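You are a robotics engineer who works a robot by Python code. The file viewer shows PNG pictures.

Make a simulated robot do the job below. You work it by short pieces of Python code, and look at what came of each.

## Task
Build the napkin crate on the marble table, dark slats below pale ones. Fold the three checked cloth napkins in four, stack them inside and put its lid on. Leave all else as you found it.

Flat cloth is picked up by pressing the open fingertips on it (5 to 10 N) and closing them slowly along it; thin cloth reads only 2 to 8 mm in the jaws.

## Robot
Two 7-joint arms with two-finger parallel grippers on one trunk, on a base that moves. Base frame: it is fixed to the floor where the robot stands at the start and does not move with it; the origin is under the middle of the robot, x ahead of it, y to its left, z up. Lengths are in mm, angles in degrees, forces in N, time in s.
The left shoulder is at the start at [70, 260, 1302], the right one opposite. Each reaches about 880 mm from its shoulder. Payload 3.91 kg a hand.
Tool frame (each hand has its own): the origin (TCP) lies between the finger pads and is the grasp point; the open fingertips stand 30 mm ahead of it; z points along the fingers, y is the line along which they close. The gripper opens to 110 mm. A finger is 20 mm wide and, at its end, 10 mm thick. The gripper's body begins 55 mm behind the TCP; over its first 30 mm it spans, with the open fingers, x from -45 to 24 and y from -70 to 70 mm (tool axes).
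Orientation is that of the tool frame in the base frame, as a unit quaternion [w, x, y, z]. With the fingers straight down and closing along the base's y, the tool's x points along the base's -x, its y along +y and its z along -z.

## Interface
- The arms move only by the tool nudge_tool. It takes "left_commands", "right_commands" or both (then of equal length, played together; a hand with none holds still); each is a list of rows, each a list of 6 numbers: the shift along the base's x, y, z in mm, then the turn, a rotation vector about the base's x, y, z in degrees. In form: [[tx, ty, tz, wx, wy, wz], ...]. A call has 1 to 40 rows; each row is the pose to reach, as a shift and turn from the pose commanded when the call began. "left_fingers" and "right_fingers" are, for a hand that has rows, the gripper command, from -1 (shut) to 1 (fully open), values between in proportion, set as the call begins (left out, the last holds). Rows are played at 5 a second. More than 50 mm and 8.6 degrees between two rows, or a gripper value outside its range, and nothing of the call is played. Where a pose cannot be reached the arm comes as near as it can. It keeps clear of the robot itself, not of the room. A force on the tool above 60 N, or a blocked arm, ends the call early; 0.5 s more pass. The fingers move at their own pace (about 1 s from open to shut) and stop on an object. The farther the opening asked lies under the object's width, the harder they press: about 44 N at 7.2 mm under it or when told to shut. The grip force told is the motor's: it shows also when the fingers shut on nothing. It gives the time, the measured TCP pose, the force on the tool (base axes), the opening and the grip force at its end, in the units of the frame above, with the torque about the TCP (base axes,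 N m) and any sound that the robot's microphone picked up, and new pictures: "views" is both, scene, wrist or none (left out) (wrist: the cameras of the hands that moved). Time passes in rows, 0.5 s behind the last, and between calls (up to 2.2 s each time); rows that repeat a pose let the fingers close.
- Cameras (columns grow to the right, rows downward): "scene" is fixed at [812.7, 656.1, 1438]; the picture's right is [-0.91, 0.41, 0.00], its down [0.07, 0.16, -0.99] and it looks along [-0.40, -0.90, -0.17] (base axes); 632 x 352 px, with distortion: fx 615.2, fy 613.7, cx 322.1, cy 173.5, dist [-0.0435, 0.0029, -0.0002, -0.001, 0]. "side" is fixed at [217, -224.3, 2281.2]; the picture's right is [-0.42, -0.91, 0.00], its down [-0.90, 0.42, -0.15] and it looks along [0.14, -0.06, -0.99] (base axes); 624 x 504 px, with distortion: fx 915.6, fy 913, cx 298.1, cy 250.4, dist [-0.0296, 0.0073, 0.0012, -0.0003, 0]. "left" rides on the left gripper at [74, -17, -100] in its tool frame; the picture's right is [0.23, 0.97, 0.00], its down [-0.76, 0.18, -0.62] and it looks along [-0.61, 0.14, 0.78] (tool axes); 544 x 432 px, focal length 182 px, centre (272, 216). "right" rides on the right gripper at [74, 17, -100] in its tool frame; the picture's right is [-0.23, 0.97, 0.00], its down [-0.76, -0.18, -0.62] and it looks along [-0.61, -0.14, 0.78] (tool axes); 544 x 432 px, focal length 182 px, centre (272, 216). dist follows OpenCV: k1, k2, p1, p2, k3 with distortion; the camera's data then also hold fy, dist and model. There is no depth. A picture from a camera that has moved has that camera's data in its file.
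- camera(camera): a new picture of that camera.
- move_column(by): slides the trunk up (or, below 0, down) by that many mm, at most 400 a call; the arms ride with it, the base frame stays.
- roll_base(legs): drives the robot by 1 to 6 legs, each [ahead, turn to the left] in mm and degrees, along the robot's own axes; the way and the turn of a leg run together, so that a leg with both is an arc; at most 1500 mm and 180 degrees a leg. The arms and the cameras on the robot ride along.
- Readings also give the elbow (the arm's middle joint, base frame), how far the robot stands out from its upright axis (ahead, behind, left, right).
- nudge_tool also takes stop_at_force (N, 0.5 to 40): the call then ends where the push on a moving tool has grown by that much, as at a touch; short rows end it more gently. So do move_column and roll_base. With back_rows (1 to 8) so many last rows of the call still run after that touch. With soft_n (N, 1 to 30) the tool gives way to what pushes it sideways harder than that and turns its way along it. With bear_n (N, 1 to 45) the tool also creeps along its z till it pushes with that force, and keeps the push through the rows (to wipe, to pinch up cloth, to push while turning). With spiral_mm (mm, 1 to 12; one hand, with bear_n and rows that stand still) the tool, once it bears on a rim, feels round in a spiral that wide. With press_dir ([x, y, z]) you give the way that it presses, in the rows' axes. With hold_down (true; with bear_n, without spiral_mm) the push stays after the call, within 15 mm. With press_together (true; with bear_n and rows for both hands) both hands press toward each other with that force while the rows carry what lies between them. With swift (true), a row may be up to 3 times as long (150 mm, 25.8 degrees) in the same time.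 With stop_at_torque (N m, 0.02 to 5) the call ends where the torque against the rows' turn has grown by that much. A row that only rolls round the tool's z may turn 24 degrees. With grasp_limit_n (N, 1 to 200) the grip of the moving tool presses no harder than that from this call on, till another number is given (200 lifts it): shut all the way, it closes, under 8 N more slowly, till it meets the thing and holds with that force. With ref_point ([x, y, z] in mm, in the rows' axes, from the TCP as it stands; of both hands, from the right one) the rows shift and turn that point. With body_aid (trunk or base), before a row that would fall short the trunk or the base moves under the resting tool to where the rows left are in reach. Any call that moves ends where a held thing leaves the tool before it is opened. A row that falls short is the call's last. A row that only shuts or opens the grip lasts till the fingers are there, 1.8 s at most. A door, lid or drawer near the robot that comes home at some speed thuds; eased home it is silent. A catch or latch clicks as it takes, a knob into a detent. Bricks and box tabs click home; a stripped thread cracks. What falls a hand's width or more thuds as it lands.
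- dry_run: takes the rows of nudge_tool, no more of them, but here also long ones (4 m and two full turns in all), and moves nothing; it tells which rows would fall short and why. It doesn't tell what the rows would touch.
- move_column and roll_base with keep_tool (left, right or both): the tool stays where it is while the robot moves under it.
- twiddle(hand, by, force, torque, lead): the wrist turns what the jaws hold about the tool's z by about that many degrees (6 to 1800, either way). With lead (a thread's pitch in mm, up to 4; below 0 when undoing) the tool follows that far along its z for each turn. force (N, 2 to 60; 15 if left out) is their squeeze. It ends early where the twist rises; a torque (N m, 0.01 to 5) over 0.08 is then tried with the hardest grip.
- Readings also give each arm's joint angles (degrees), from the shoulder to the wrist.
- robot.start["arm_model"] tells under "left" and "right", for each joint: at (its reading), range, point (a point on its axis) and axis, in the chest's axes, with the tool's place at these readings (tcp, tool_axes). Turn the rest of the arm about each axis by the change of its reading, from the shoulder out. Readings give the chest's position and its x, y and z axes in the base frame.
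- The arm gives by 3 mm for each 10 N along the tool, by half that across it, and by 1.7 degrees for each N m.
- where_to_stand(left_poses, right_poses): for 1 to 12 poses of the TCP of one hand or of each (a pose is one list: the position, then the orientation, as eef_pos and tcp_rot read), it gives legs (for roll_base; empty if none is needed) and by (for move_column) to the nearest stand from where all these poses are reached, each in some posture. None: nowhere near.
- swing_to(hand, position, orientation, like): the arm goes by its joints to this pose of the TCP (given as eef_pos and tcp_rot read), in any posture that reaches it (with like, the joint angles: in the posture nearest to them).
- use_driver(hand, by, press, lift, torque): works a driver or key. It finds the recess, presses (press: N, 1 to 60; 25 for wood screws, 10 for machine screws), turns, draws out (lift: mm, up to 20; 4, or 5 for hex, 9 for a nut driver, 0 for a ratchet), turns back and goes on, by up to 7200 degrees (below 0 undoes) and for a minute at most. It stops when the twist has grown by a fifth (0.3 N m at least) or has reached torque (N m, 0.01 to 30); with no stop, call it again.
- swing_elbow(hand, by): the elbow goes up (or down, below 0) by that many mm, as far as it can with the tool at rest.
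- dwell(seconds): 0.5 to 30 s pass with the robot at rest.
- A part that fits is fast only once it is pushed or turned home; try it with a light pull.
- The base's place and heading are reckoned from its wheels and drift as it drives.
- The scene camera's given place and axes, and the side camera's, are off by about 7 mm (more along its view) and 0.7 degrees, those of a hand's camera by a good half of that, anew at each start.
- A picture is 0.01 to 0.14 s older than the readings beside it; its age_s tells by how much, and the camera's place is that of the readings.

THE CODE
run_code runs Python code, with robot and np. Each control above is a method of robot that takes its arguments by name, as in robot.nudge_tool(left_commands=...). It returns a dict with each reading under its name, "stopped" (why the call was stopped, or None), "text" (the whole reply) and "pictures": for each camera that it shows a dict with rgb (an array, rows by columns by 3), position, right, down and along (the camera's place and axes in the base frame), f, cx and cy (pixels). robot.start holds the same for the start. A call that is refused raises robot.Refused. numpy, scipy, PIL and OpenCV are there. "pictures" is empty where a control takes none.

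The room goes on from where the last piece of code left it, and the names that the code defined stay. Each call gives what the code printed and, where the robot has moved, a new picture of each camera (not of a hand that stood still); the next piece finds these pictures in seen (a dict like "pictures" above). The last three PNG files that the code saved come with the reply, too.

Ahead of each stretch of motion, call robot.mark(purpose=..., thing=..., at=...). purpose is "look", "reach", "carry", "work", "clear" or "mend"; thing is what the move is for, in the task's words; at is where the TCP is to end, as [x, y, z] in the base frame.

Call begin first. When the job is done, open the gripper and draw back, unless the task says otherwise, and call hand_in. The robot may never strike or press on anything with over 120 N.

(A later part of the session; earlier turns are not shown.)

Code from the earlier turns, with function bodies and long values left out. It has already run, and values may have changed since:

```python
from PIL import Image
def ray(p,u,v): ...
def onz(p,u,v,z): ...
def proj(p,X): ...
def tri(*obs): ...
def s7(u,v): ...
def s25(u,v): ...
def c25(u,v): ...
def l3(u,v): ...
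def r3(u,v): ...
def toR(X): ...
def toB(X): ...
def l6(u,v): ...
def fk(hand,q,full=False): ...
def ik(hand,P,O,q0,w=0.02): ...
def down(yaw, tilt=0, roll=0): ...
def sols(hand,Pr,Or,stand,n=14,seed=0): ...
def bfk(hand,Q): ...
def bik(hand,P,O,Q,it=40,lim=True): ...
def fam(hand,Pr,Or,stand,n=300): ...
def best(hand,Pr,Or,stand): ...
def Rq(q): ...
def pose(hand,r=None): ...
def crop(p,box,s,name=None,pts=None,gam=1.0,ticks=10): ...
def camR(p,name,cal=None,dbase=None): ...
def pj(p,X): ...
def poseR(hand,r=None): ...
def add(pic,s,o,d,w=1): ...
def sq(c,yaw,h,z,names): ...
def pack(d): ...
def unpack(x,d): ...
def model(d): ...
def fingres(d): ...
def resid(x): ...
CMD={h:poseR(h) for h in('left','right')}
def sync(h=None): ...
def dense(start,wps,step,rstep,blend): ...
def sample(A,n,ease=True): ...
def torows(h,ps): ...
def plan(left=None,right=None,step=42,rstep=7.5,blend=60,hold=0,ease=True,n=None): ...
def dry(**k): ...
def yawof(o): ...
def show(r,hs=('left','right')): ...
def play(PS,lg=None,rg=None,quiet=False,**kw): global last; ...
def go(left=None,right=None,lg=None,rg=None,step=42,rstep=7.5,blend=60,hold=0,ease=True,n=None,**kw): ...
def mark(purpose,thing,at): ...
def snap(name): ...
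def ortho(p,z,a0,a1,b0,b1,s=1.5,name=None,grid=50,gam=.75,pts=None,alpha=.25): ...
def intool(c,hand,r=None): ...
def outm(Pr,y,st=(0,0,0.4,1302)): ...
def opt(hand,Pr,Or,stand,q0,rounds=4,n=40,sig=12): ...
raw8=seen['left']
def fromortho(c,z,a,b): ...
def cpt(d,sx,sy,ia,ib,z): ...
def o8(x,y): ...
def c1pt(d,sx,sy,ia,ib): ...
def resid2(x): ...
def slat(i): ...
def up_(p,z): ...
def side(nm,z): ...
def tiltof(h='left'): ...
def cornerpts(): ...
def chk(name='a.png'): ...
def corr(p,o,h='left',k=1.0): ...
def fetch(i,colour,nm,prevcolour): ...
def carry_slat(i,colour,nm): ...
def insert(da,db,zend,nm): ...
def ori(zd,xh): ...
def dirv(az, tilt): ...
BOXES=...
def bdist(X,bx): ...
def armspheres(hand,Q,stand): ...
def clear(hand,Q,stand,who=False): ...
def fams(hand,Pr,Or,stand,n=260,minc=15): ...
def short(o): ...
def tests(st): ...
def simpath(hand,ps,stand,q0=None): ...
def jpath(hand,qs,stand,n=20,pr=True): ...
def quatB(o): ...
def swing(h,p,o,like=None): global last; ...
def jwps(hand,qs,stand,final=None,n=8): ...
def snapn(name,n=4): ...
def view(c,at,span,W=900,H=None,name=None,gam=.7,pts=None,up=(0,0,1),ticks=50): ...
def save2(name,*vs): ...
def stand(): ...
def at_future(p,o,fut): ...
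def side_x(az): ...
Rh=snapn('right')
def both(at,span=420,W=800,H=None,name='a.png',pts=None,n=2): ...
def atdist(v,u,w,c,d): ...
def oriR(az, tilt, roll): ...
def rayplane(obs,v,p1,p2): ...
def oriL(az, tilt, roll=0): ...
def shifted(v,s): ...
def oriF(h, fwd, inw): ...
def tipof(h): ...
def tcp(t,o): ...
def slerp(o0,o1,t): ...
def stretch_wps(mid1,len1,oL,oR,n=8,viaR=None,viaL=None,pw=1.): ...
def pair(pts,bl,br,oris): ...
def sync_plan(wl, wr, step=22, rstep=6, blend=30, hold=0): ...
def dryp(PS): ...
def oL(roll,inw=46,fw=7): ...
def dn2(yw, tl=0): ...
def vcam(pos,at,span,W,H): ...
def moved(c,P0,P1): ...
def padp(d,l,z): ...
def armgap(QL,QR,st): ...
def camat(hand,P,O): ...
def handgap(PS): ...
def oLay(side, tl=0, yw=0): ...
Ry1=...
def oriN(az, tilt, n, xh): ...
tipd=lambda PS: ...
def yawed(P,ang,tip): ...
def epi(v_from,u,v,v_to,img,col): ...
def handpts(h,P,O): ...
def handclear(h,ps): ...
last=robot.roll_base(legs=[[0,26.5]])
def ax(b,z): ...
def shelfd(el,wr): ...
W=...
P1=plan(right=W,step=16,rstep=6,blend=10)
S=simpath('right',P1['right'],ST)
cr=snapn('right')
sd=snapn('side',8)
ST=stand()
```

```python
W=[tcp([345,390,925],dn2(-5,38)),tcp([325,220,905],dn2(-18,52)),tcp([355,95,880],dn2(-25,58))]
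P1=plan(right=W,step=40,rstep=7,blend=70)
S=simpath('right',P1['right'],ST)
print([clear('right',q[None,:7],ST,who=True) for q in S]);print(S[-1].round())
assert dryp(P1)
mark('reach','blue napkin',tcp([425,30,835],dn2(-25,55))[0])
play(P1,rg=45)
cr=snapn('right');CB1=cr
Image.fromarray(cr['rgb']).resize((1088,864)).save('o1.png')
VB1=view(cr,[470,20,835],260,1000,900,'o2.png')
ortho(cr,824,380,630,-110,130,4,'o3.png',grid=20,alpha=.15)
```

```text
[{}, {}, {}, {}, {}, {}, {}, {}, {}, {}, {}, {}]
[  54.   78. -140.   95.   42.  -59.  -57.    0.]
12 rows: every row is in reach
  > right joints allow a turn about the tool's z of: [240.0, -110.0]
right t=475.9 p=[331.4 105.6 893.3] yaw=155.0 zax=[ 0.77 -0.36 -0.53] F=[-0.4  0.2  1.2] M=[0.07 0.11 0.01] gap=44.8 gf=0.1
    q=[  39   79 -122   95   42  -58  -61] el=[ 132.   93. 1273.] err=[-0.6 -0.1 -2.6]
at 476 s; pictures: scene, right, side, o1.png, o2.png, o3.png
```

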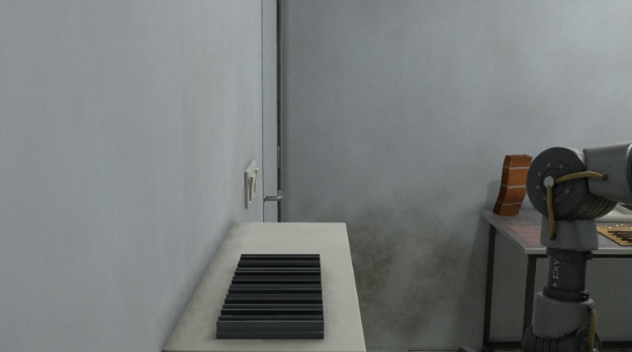

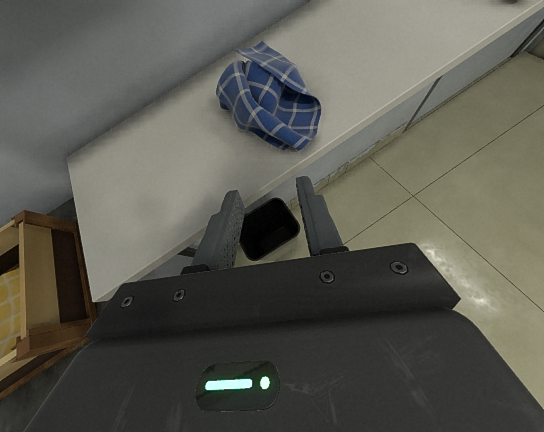

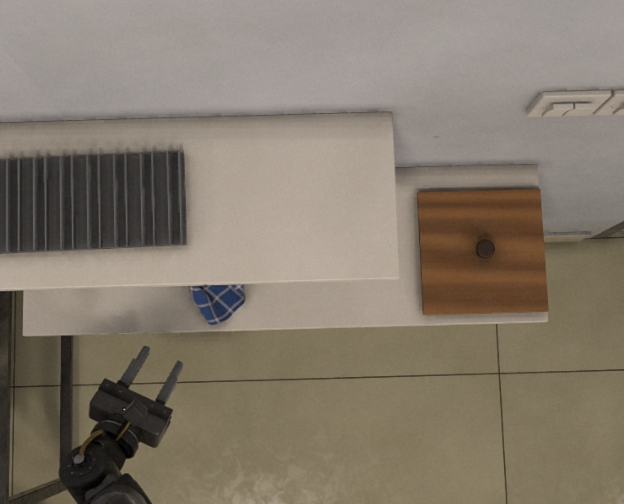

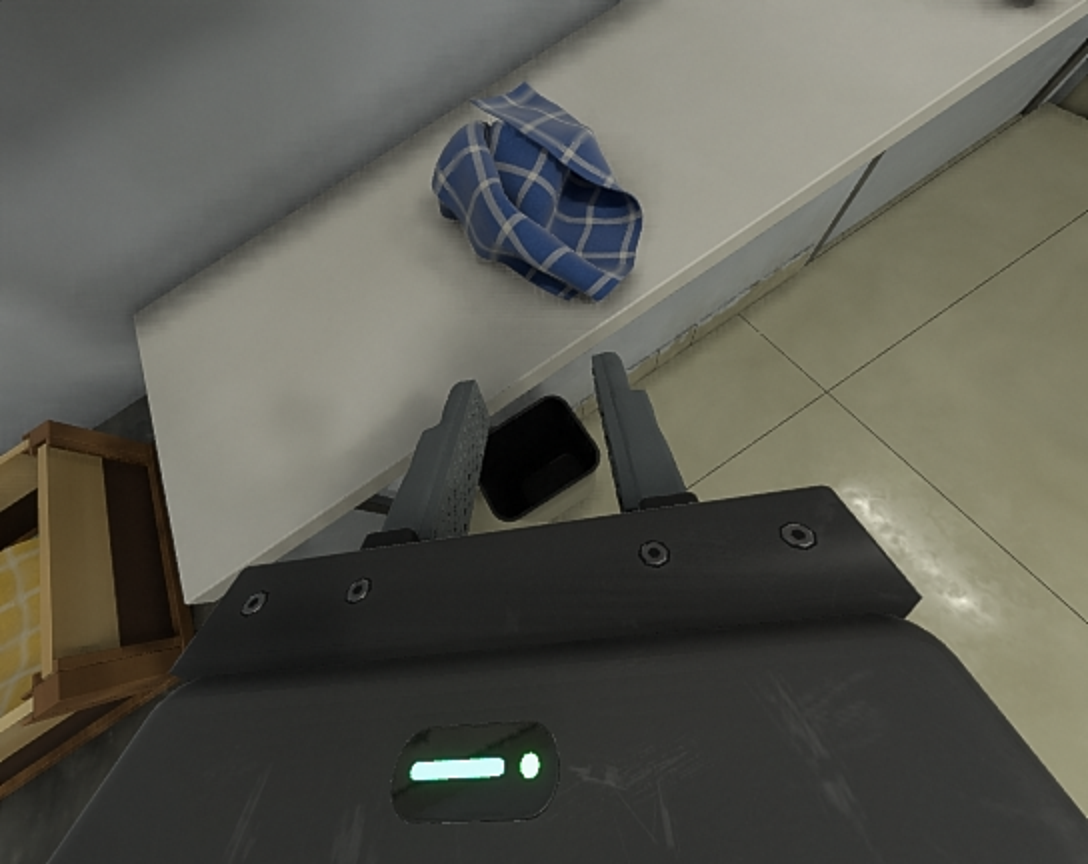

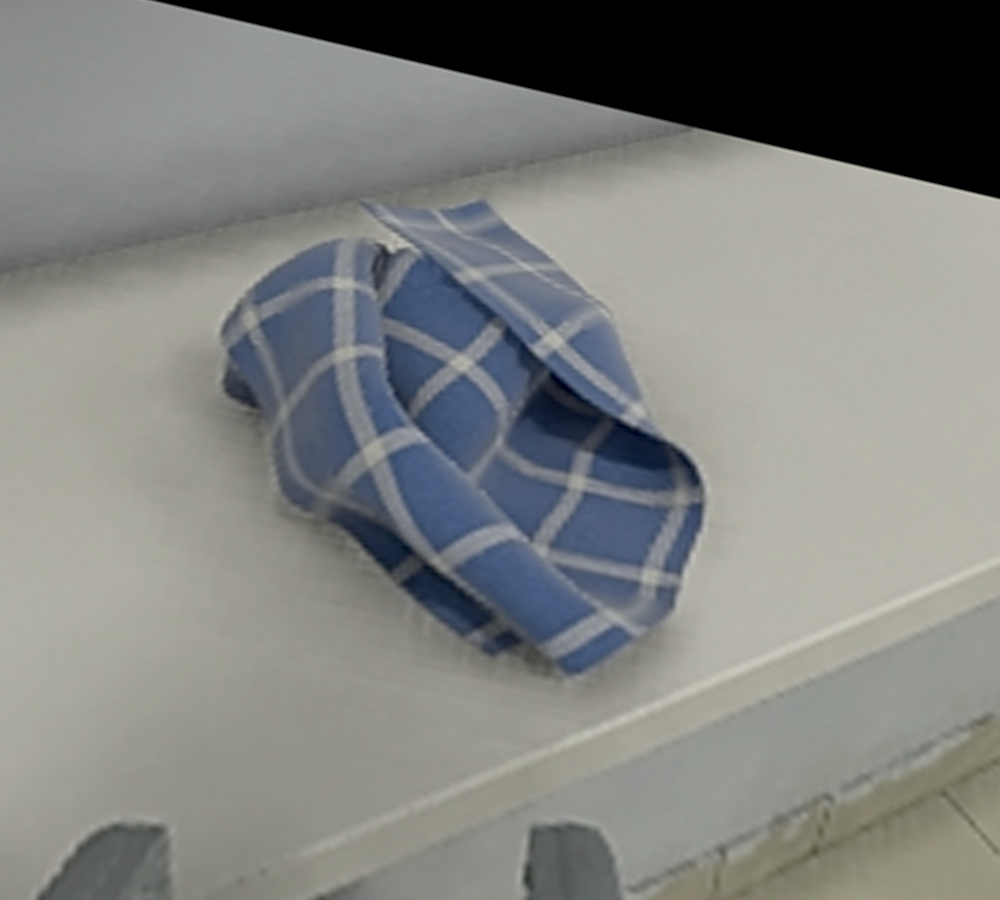

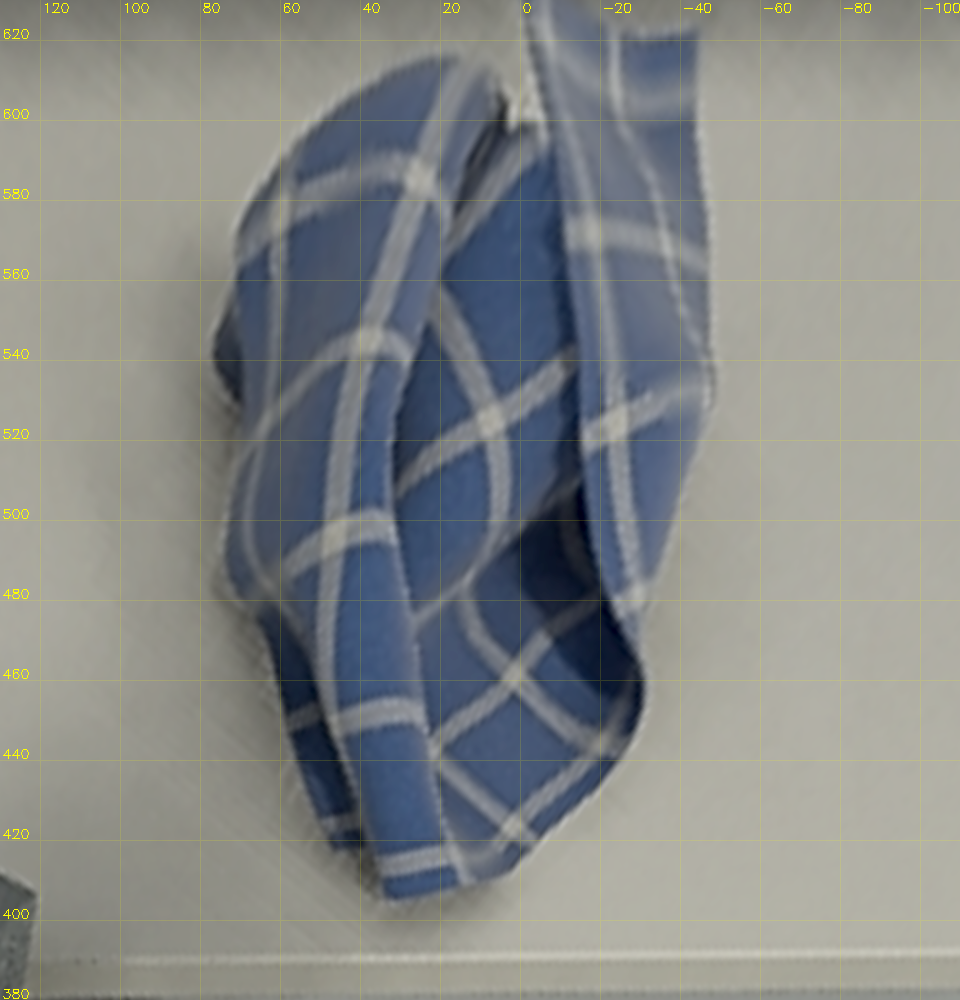

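```python
cl=snapn('left',8);print(cl['position'],CB1['position'])
# ray of the raised corner from the right camera
def vray(v,u,w):
    d=v['along']+(u-v['cx'])/v['f']*v['right']+(w-v['cy'])/v['f']*v['down'];return d/np.linalg.norm(d)
d=vray(VB1,363,203);pts=[VB1['position']+d*(z-VB1['position'][2])/d[2] for z in (830,840,850,860,870,880)]
print(np.round(pts))
view(cl,[500,20,845],300,1000,500,'o1.png',pts=pts)
cands=[k for k,v in globals().items() if isinstance(v,dict) and 'rgb' in v and 'position' in v]
for k in cands:
    c=globals()[k];X=np.array([[560,10,850.]]);
    if (X[0]-c['position'])@c['along']>0:
        uv=pj(c,X)[0]
        if 0<uv[0]<c['rgb'].shape[1] and 0<uv[1]<c['rgb'].shape[0]: print(k,c['position'].round(),uv.round(),c['rgb'].shape)
```

```text
[ -94.39 1051.52  908.14] [ 281.33  108.52 1008.57]
[[628.   3. 830.]
 [608.   8. 840.]
 [589.  14. 850.]
 [570.  20. 860.]
 [550.  26. 870.]
 [531.  32. 880.]]
L [ 312.  -51. 1424.] [273. 169.] (432, 544, 3)
R [ 241. -446. 1445.] [429. 152.] (432, 544, 3)
c [ 241. -446. 1445.] [429. 152.] (432, 544, 3)
Sc [ 300. -113. 2278.] [218. 223.] (504, 624, 3)
L2 [ 365.  -51. 1349.] [276. 163.] (432, 544, 3)
L3 [ 366.  -51. 1272.] [276. 174.] (432, 544, 3)
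S3 [ 300. -113. 2278.] [218. 223.] (504, 624, 3)
L4 [ 442. -103. 1273.] [227. 145.] (432, 544, 3)
L5 [ 445. -106. 1273.] [228. 145.] (432, 544, 3)
S5 [ 300. -113. 2278.] [218. 223.] (504, 624, 3)
L6 [ 444. -105. 1286.] [229. 143.] (432, 544, 3)
L1 [ 312.  -52. 1417.] [272. 170.] (432, 544, 3)
R0 [ 400. -307. 1444.] [356. 156.] (432, 544, 3)
L0 [ 307.   79. 1417.] [201. 140.] (432, 544, 3)
raw8 [ 684.  195. 1065.] [442. 160.] (432, 544, 3)
L9 [ 607.  299. 1306.] [386. 132.] (432, 544, 3)
L11 [539. 562. 981.] [227. 357.] (432, 544, 3)
L13 [358. 561. 982.] [300. 361.] (432, 544, 3)
L15 [541. 562. 981.] [227. 356.] (432, 544, 3)
L17 [359. 560. 982.] [299. 363.] (432, 544, 3)
R1 [ 242. -443. 1445.] [427. 154.] (432, 544, 3)
L9c [ 607.  299. 1306.] [386. 132.] (432, 544, 3)
Sx [ 299. -114. 2280.] [218. 223.] (504, 624, 3)
Rn [ 243. -442. 1505.] [415. 148.] (432, 544, 3)
Sa [ 299. -114. 2280.] [218. 223.] (504, 624, 3)
Rh [-605.  293. 1034.] [286. 352.] (432, 544, 3)
vl [ 273.  792. 1265.] [ 26. 378.] (1100, 850, 3)
Lprev [158. 824. 856.] [304. 117.] (432, 544, 3)
vl2 [ 59. 636. 888.] [918. 954.] (1200, 1000, 3)
La [102. 915. 911.] [203. 153.] (432, 544, 3)
Ry1 [ 360.  223. 1020.] [456.  36.] (432, 544, 3)
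vy0 [ 516.  559. 1042.] [374. 114.] (800, 950, 3)
sd [ 299. -114. 2280.] [218. 223.] (504, 624, 3)
cl [ -94. 1052.  908.] [210. 230.] (432, 544, 3)
cr [ 281.  109. 1009.] [248.  58.] (432, 544, 3)
CB1 [ 281.  109. 1009.] [248.  58.] (432, 544, 3)
VB1 [ 281.  109. 1009.] [407. 239.] (900, 1000, 3)
at 476 s; pictures: o1.png
```

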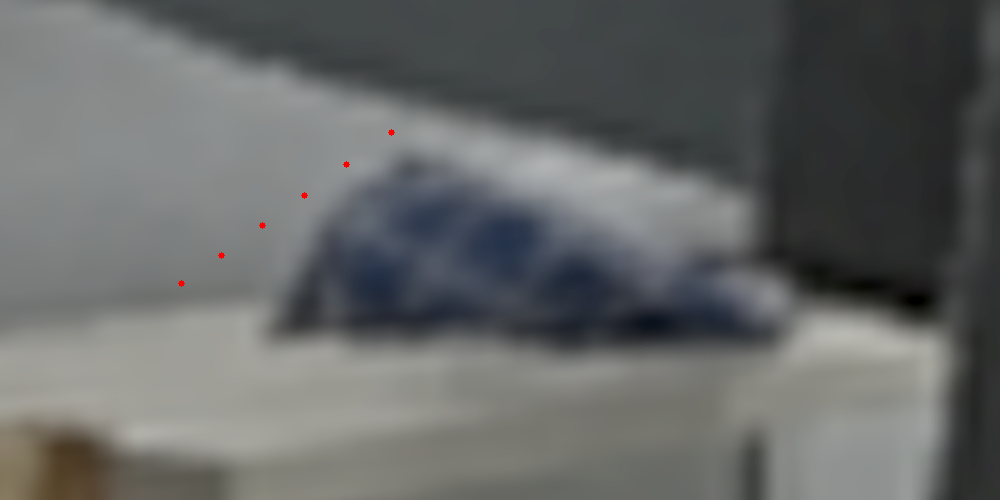

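```python
pts=[VB1['position']+d*(z-VB1['position'][2])/d[2] for z in (850,860,870,880,890)]
VB0=view(Ry1,[490,20,845],260,1000,800,'o1.png',pts=pts)
view(raw8,[490,20,845],260,1000,800,'o2.png',pts=pts)
view(Rh,[490,20,845],300,1000,600,'o3.png',pts=pts)
```

```text
at 476 s; pictures: o1.png, o2.png, o3.png
```

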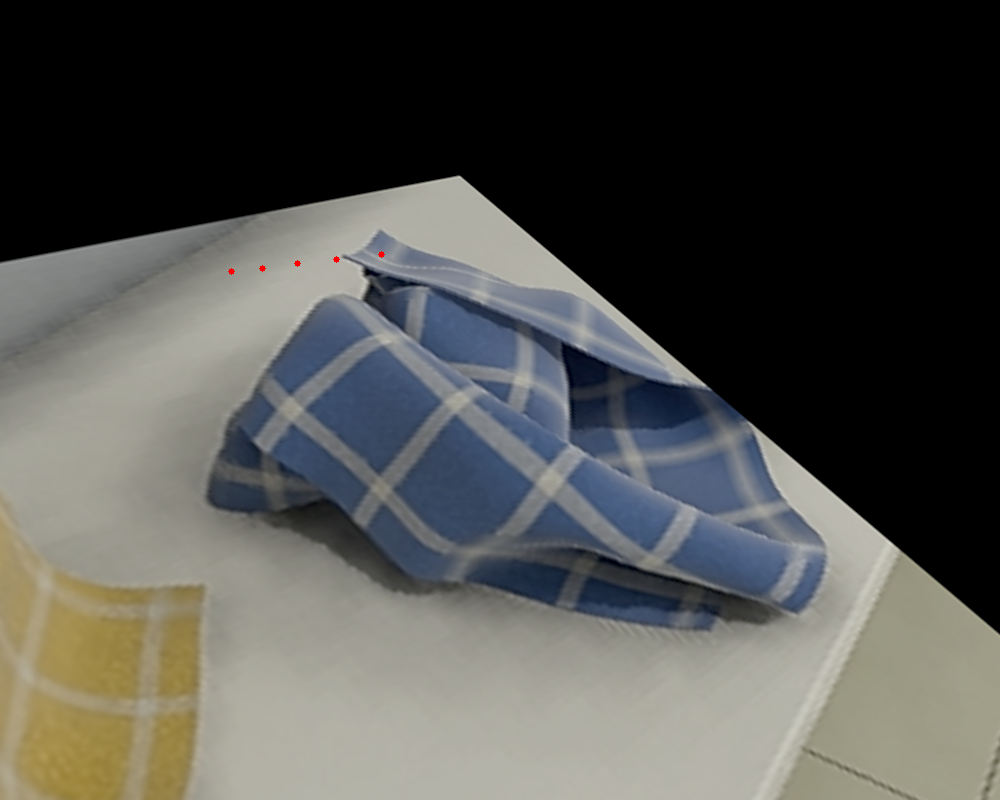

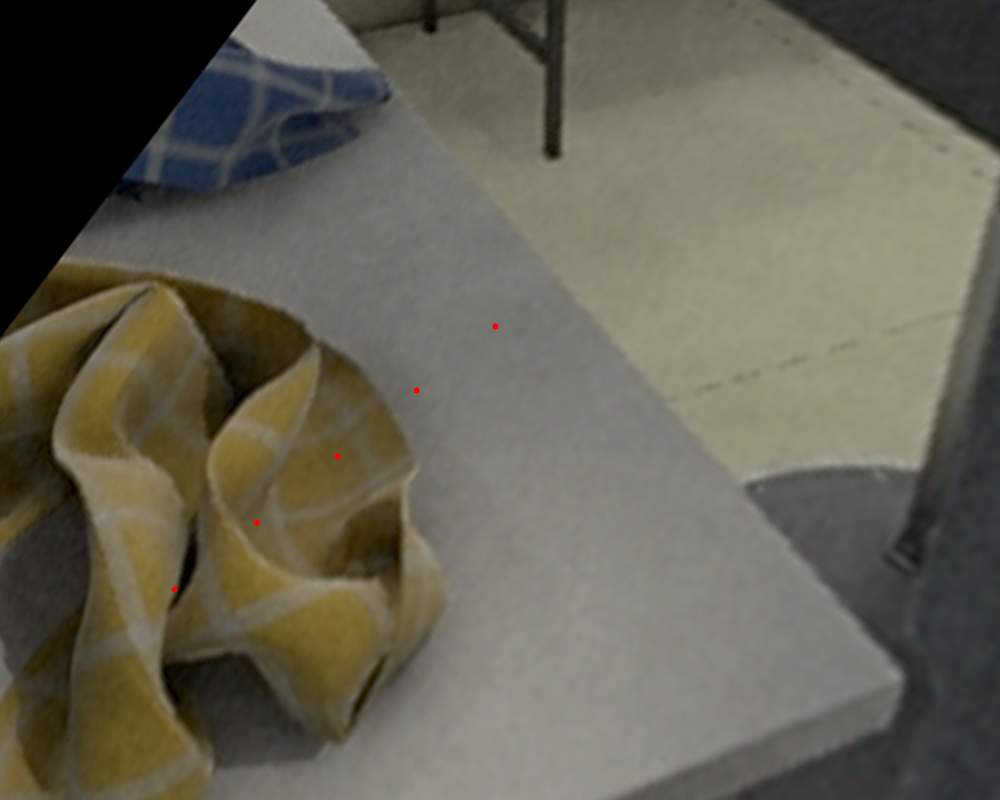

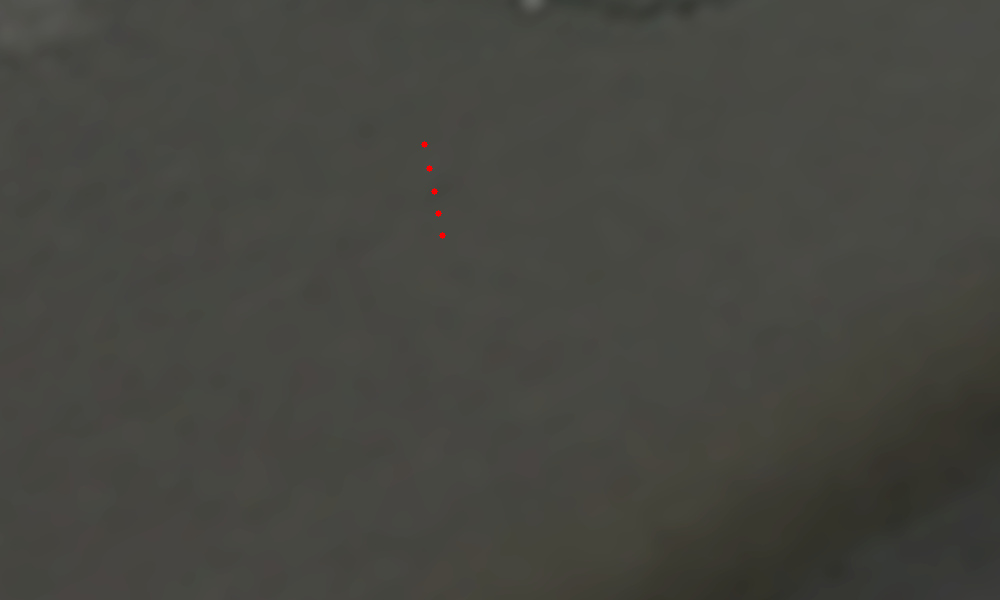

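```python
pairs={'corner':((363,203),(345,256)),'flap far':((487,200),(380,230)),'hem s2':((465,275),(482,292)),'hem s3':((550,345),(582,335)),'hem s4':((635,410),(680,382)),
'ridge top':((348,240),(340,297)),'ridge x1':((345,285),(381,340)),'ridge x2':((347,355),(460,400)),'ridge x3':((372,452),(552,483)),'ridge x4':((440,563),(655,563)),'mid x':((460,365),(522,383)),'front corner':((490,655),(712,628)),'inner':((405,250),(425,288))}
for k,(a,b) in pairs.items():
    X,e=tri((VB1,*a),(VB0,*b));print(k,np.round(X),np.round(e,1))
```

```text
corner [527.  33. 882.] [0.3 0.3]
flap far [555. -16. 860.] [0.2 0.2]
hem s2 [497.  17. 873.] [0.8 0.8]
hem s3 [476.   3. 860.] [0.6 0.6]
hem s4 [453.  -9. 849.] [1.2 1.2]
ridge top [525.  39. 874.] [0.4 0.4]
ridge x1 [507.  46. 872.] [0.4 0.4]
ridge x2 [478.  56. 871.] [0.5 0.5]
ridge x3 [451.  60. 862.] [0. 0.]
ridge x4 [429.  54. 846.] [0.1 0.1]
mid x [479.  27. 858.] [0.2 0.2]
front corner [416.  48. 828.] [0.3 0.3]
inner [505.  30. 878.] [0.3 0.3]
at 476 s; pictures: none, as the robot has not moved
```

```python
oG=dn2(4,55)
W=[tcp([384,40,868],oG),tcp([428,39,838],oG)]
P1=plan(right=W,step=22,rstep=7,blend=22)
S=simpath('right',P1['right'],ST)
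print([clear('right',q[None,:7],ST,who=True) for q in S]);print(S[-1].round())
assert dryp(P1)
play(P1,rg=48)
cr=snapn('right')
view(cr,[430,38,835],150,900,800,'o2.png')
```

```text
[{}, {}, {}, {}, {}, {}, {}, {'lower': 58}, {'lower': 51}]
[  29.   70. -127.   49.   47.  -14.  -47.    0.]
9 rows: every row is in reach
  > right joints allow a turn about the tool's z of: [360.0, -130.0]
right t=478.1 p=[403.2  37.5 853.1] yaw=-175.9 zax=[ 0.82  0.06 -0.57] F=[-0.5 -0.2  1. ] M=[0.02 0.08 0.01] gap=47.9 gf=0.0
    q=[  24   70 -118   49   46  -11  -51] el=[ 123.  111. 1214.] err=[-0.3  0.2 -2.1]
at 478 s; pictures: scene, right, side, o2.png
```

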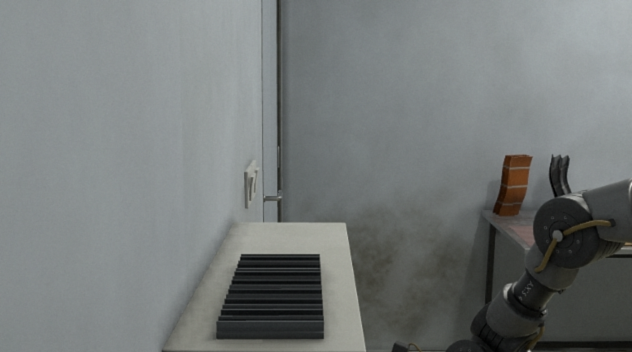

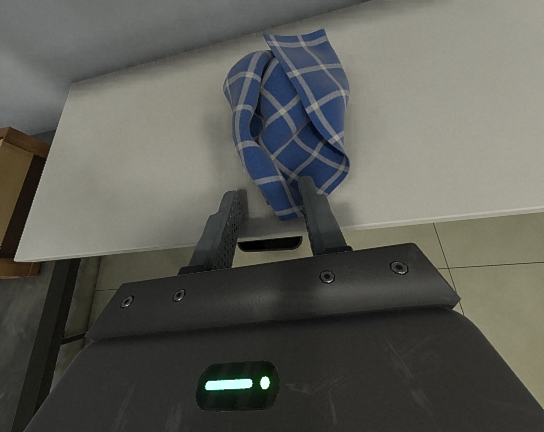

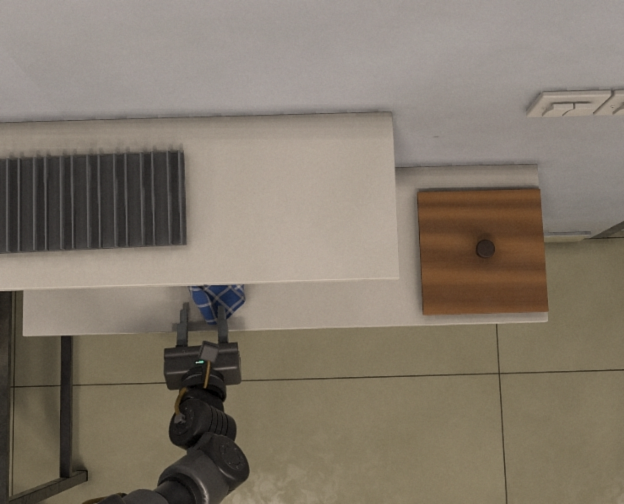

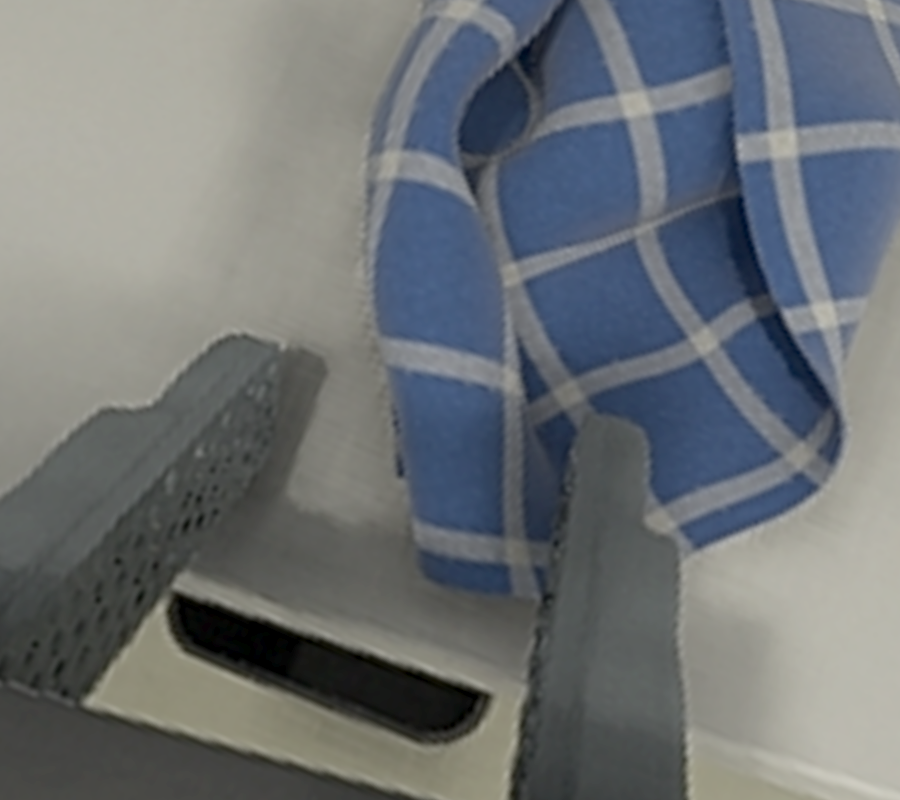

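```python
mark('work','clamp the blue napkin',tcp([429,37,837],oG)[0])
play({'right':[tcp([429,37,837],oG)]*7},rg=0,grasp_limit_n=22)
if last['right_finger_gap']>6: play({'right':[CMD['right']]},rg=0,grasp_limit_n=22)
cr=snapn('right')
view(cr,[430,38,835],150,900,800,'o2.png')
```

```text
> right joints allow a turn about the tool's z of: [360.0, -130.0]
right t=479.9 p=[404.1  35.4 851.1] yaw=-175.9 zax=[ 0.82  0.06 -0.57] F=[-1.1 -0.6  1.2] M=[0.06 0.05 0.07] gap=7.3 gf=0.0
    q=[  24   70 -118   47   46  -11  -50] el=[ 123.  113. 1210.] err=[-0.4  0.1 -3.1]
  > right joints allow a turn about the tool's z of: [360.0, -130.0]
right t=481.0 p=[403.9  35.4 852. ] yaw=-175.9 zax=[ 0.82  0.06 -0.57] F=[-0.8 -0.7  2.6] M=[0.04 0.07 0.06] gap=2.1 gf=23.1
    q=[  24   70 -118   47   46  -11  -50] el=[ 123.  112. 1211.] err=[-0.6  0.1 -2.2]
at 481 s; pictures: scene, right, side, o2.png
```

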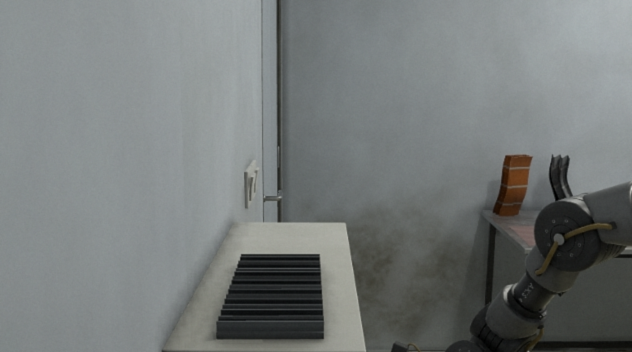

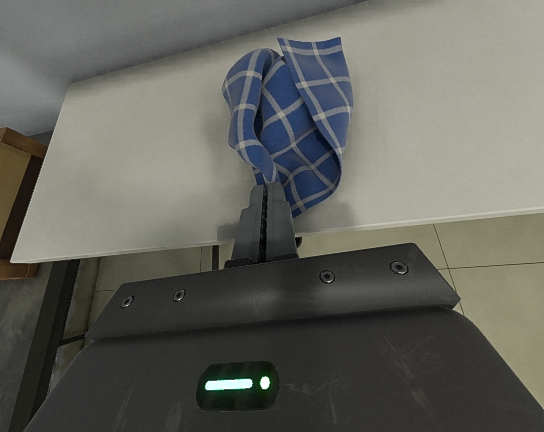

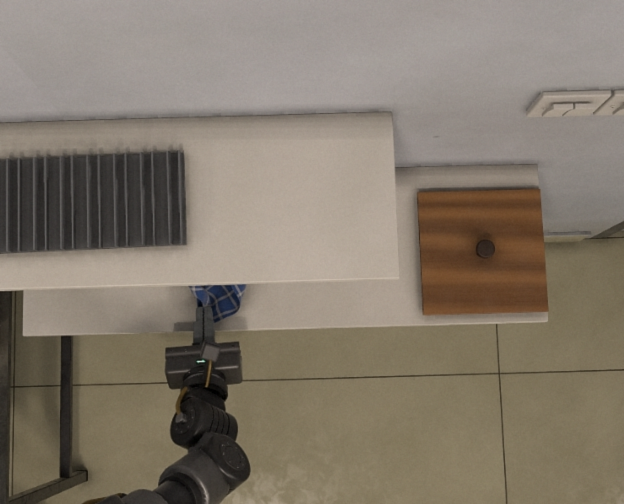

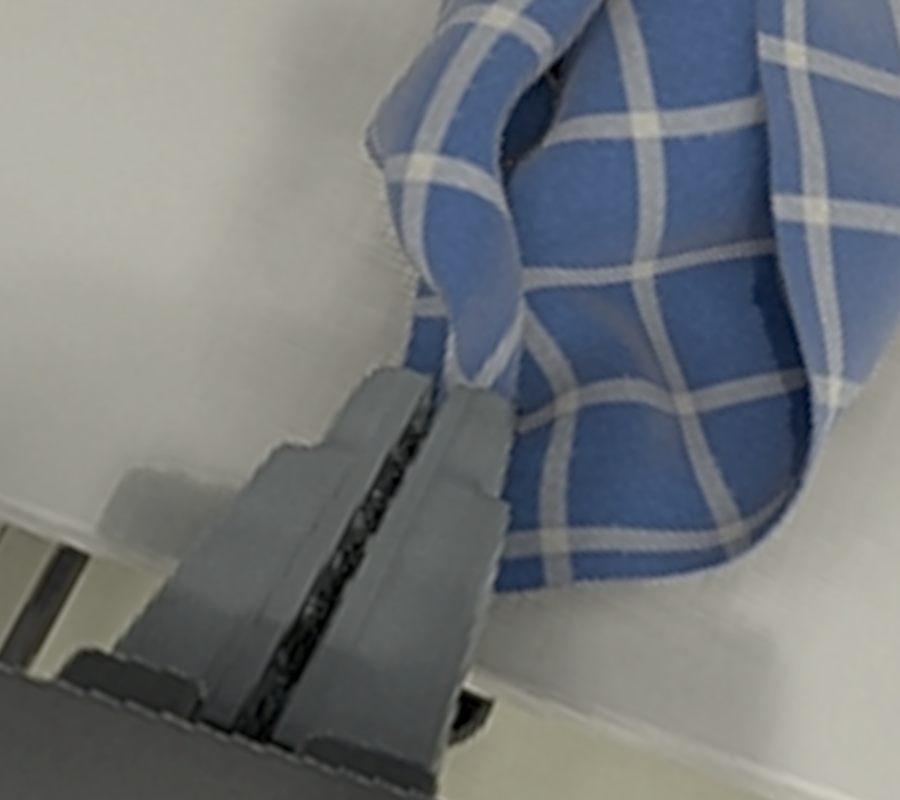

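```python
W=[tcp([418,45,885],dn2(4,56)),tcp([385,110,1010],dn2(6,60))]
P1=plan(right=W,step=34,rstep=7,blend=40)
S=simpath('right',P1['right'],ST)
print([clear('right',q[None,:7],ST,who=True) for q in S]);print(S[-1].round())
assert dryp(P1)
mark('carry','blue napkin to the table',tcp([265,600,1250],dn2(20,70))[0])
play(P1,grasp_limit_n=25,rg=0)
cr=snapn('right');cl=snapn('left');sd=snapn('side')
Image.fromarray(cr['rgb']).resize((1088,864)).save('o1.png')
view(cl,[400,90,920],420,900,800,'o2.png')
```

```text
[{}, {}, {}, {}, {}, {}, {}, {}]
[  40.  100. -113.  102.   41.  -19.  -83.    0.]
8 rows: every row is in reach
  > right joints allow a turn about the tool's z of: [260.0, -90.0]
right t=483.4 p=[ 358.7  108.1 1022.1] yaw=-174.1 zax=[ 0.86  0.09 -0.5 ] F=[-0.3 -0.6  1.3] M=[0.04 0.15 0.06] gap=2.1 gf=22.6
    q=[  41  100 -114  102   42  -19  -84] el=[  65.   45. 1379.] err=[-0.4  0.8 -2.9]
at 484 s; pictures: scene, right, side, o1.png, o2.png
```

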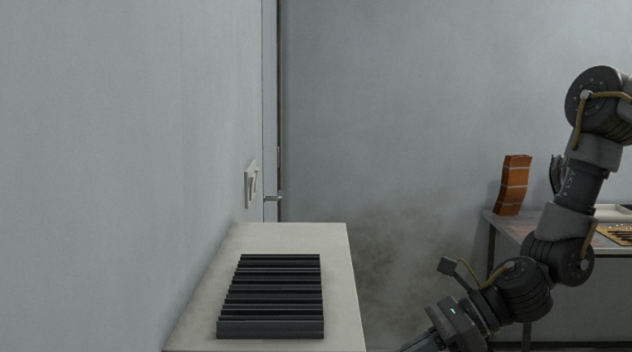

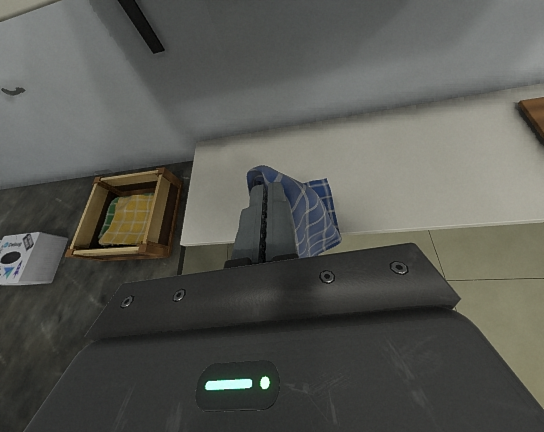

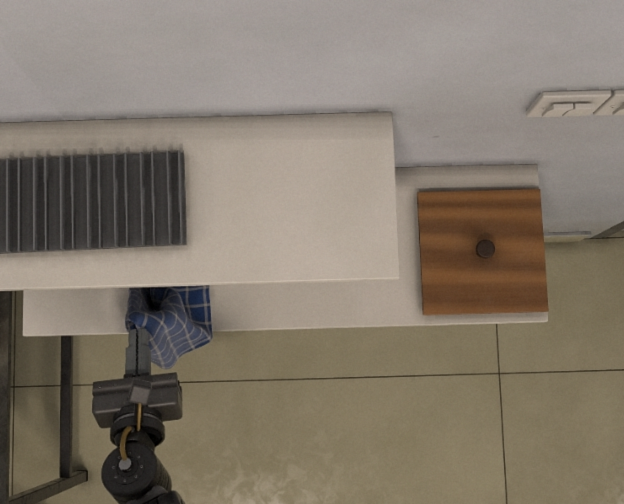

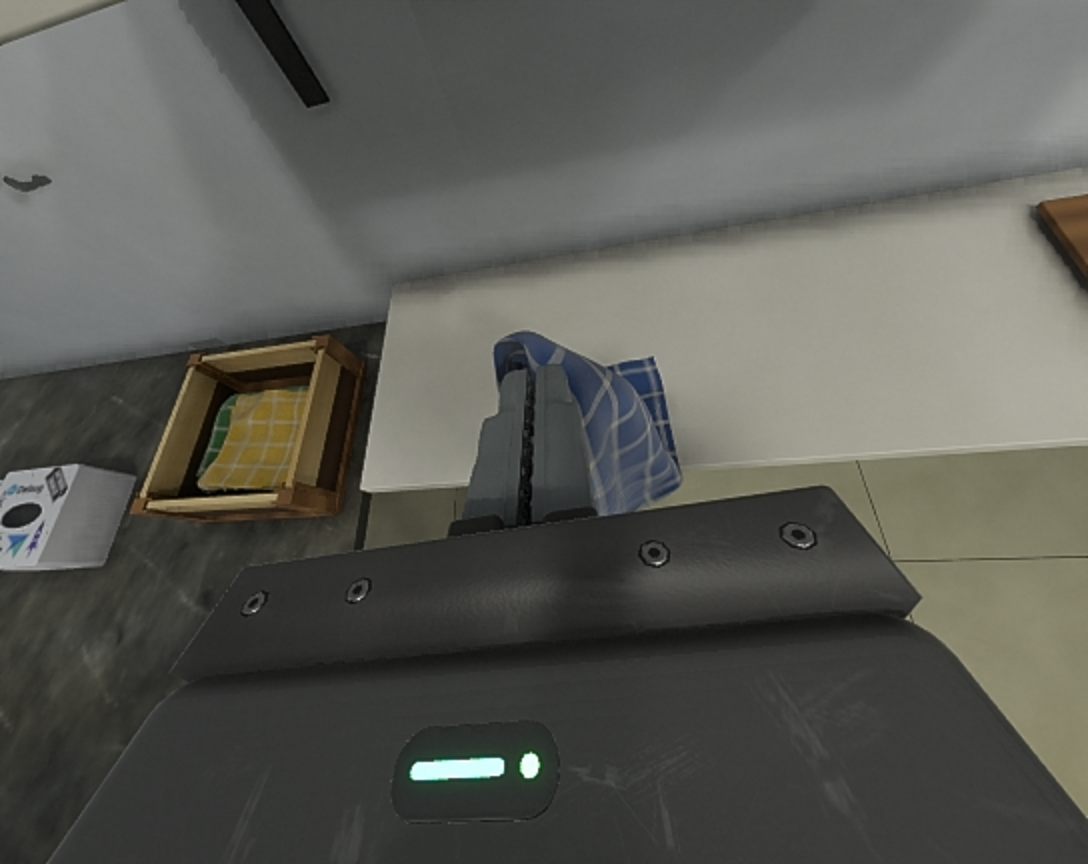

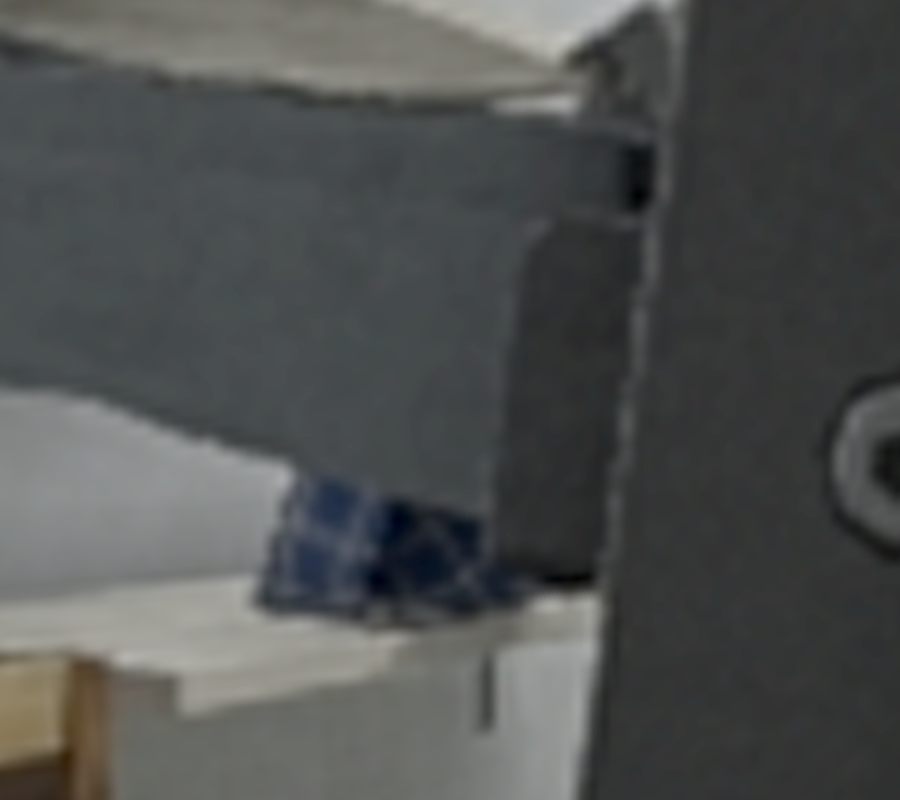

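```python
W=[tcp([345,220,1140],dn2(10,64)),tcp([300,480,1270],dn2(16,68)),tcp([270,690,1370],dn2(20,70))]
P1=plan(right=W,step=40,rstep=7,blend=90)
S=simpath('right',P1['right'],ST)
print([clear('right',q[None,:7],ST,who=True) for q in S]);print(S[::3].round())
assert dryp(P1)
mark('carry','blue napkin to the table',W[-1][0])
play(P1)
cr=snapn('right');cl=snapn('left');CL_a=cl
Image.fromarray(cr['rgb']).resize((1088,864)).save('o1.png')
view(cl,[270,690,1220],420,900,1000,'o2.png')
```

```text
[{}, {}, {}, {}, {}, {}, {}, {}, {}, {}, {}, {}, {}, {}, {}, {}, {}, {}, {}]
[[  42.  103. -112.  106.   40.  -20.  -86.    0.]
 [  43.  113. -103.  128.   35.  -28.  -95.    0.]
 [  45.  112.  -92.  144.   30.  -45. -100.   11.]
 [  12.  111.  -39.  144.    3.  -68.  -70.  121.]
 [ -18.  142.   -7.  144.   11.  -79.  -49.  178.]
 [ -50.  147.   33.  144.   69. -114. -108.   95.]
 [ -60.  147.   59.  144.   68. -115. -121.   66.]]
19 rows: right hand would fall short: row 7, 8, 9, 10, 11, 12, 13, 14, 15, 16, 17, 18, 19 (row 7: joint 4 at its end (1 is at the shoulder); short by 9.0 mm and 0.0 degrees; another posture of the arm reaches the last pose; with body_aid the robot looks for a place from which the rows are in reach)
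Traceback (most recent call last):
  File "code209", line 5, in <module>
    assert dryp(P1)
           ~~~~^^^^
AssertionError
at 485 s; pictures: scene, side
```

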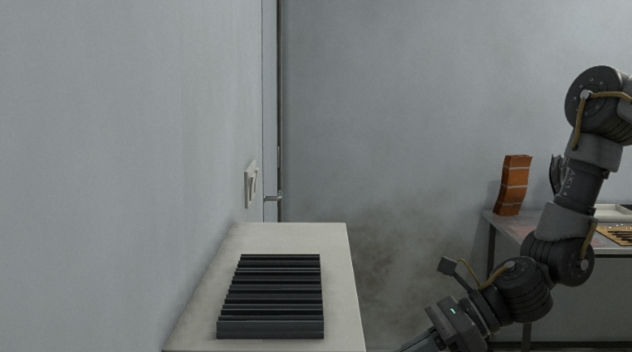

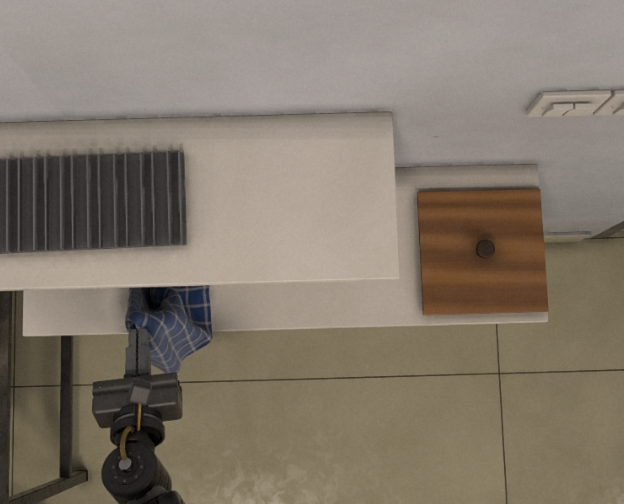

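```python
last=robot.roll_base(legs=[[0,-26.5]],keep_tool='right');sync();ST=stand();print(ST,last['stopped']);show(last,['left','right'])
W=[tcp([345,220,1140],dn2(10,64)),tcp([300,480,1270],dn2(16,68)),tcp([265,710,1380],dn2(20,70))]
P1=plan(right=W,step=40,rstep=7,blend=90)
S=simpath('right',P1['right'],ST)
print([clear('right',q[None,:7],ST,who=True) for q in S]);print(S[::3].round())
print(dryp(P1))
```

```text
(np.float64(-271.1777979854123), np.float64(587.3682847071187), 2.957182604667876, np.float64(1358.8)) None
left t=489.2 p=[113.1 816.  942.4] yaw=50.8 zax=[ 0.77 -0.62  0.17] F=[-0.5  0.4 -0.7] M=[-0.06 -0.09 -0.02] gap=33.6 gf=0.0
    q=[  22   47 -102   96   64   21  -44] el=[-131. 1113. 1097.] err=[0. 0. 0.]
right t=489.2 p=[ 366.8  117.6 1022. ] yaw=-173.2 zax=[ 0.86  0.1  -0.5 ] F=[-0.8 -0.4  1.5] M=[0.02 0.14 0.02] gap=2.1 gf=22.5
    q=[ 59  71 -93  94   4 -20 -92] el=[ -40.   -9. 1279.] err=[0. 0. 0.]
[{}, {}, {}, {}, {}, {}, {}, {}, {}, {}, {}, {}, {}, {}, {}, {}, {}, {}, {}, {}]
[[  60.   72.  -93.   98.    3.  -23.  -93.    0.]
 [  67.   77.  -89.  118.   -6.  -35.  -89.    0.]
 [  76.   70.  -86.  131.  -25.  -50.  -73.    0.]
 [ 100.   47.  -97.  139.  -68.  -60.  -19.    0.]
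 [ 123.   15. -115.  140.  -84.  -54.   30.    0.]
 [ 130.    1. -108.  131.  -83.  -42.   32.    0.]
 [ 133.   -8. -100.  116.  -81.  -34.   24.    0.]]
20 rows: every row is in reach
True
at 489 s; pictures: scene, right, left, side
```

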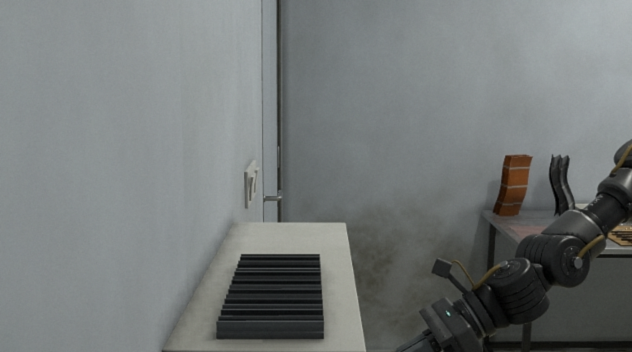

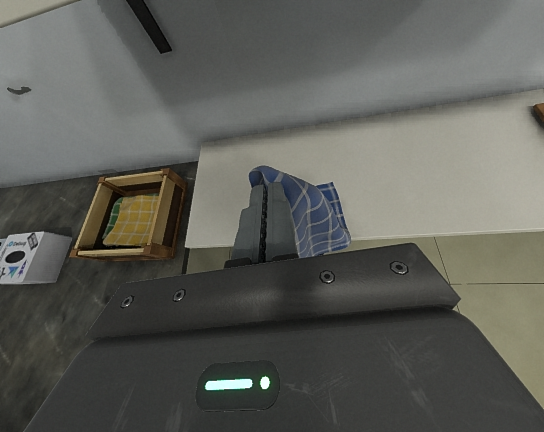

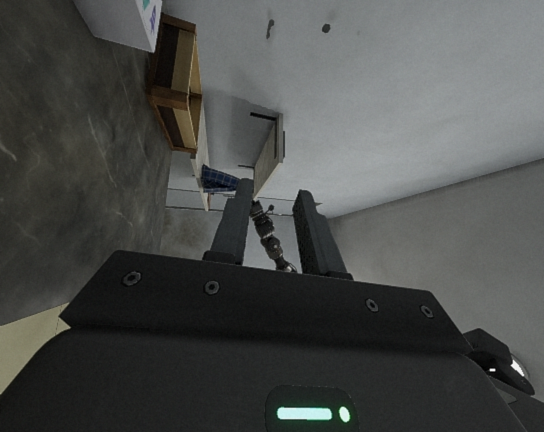

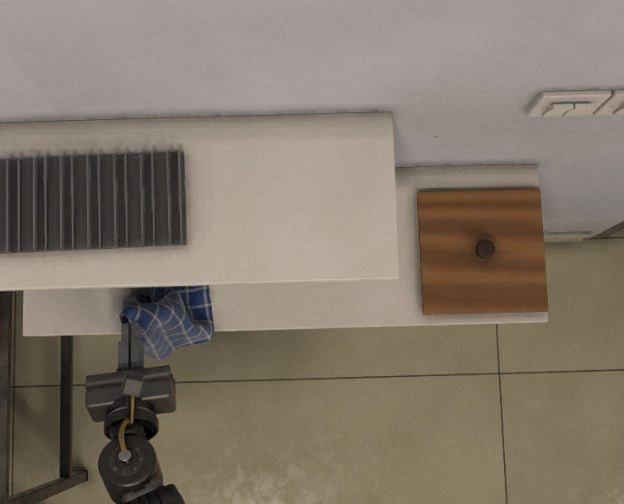

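```python
W=[tcp([352,220,1130],dn2(10,64)),tcp([318,480,1225],dn2(16,68)),tcp([268,700,1375],dn2(20,70))]
P1=plan(right=W,left=[tcp([150,805,965],oriL(-42,122,40))],step=40,rstep=7,blend=90)
S=simpath('right',P1['right'],ST);print(S[::3].round())
print(handgap(P1))
assert dryp(P1)
mark('carry','blue napkin to the table',W[-1][0])
play(P1,lg=45)
robot.dwell(seconds=1)
cr=snapn('right');cl=snapn('left');CL_a=cl
Image.fromarray(cl['rgb']).resize((1088,864)).save('o1.png')
VA=view(cl,[268,700,1200],420,900,1100,'o2.png')
Image.fromarray(cr['rgb']).resize((1088,864)).save('o3.png')
```

```text
[[  60.   72.  -93.   98.    3.  -23.  -93.    0.]
 [  67.   76.  -89.  117.   -5.  -35.  -90.    0.]
 [  74.   68.  -87.  129.  -18.  -51.  -79.    0.]
 [  92.   48.  -95.  135.  -55.  -64.  -35.    0.]
 [ 117.   14. -116.  135.  -84.  -60.   28.    0.]
 [ 127.    1. -110.  129.  -83.  -46.   32.    0.]
 [ 132.   -6. -101.  118.  -82.  -36.   24.    0.]]
[617, 599, 583, 567, 548, 523, 496, 471, 447, 424, 404, 388, 378, 373, 371, 373, 377, 385, 392, 396]
20 rows: every row is in reach
  > left joints allow a turn about the tool's z of: [190.0, -250.0]
  > right joints allow a turn about the tool's z of: [150.0, -190.0]
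left t=495.0 p=[131.2 822.7 948.9] yaw=-9.1 zax=[ 0.63 -0.56  0.54] F=[-0.9  1.1 -0.8] M=[ 0.01 -0.02 -0.05] gap=44.4 gf=0.0
    q=[  8  32 -71  71  68  54  14] el=[-167. 1030. 1028.] err=[ 0.1  0.7 -0.2]
right t=495.0 p=[ 240.7  689.1 1385.3] yaw=-160.1 zax=[ 0.88  0.32 -0.34] F=[-0.6  0.3  1.4] M=[-0.06  0.16 -0.09] gap=2.1 gf=22.6
    q=[ 142  -10 -110  117  -68  -32   26] el=[  40.  439. 1643.] err=[-0.8 -1.2  0. ]
at 497 s; pictures: scene, right, left, side, o1.png, o2.png, o3.png
```

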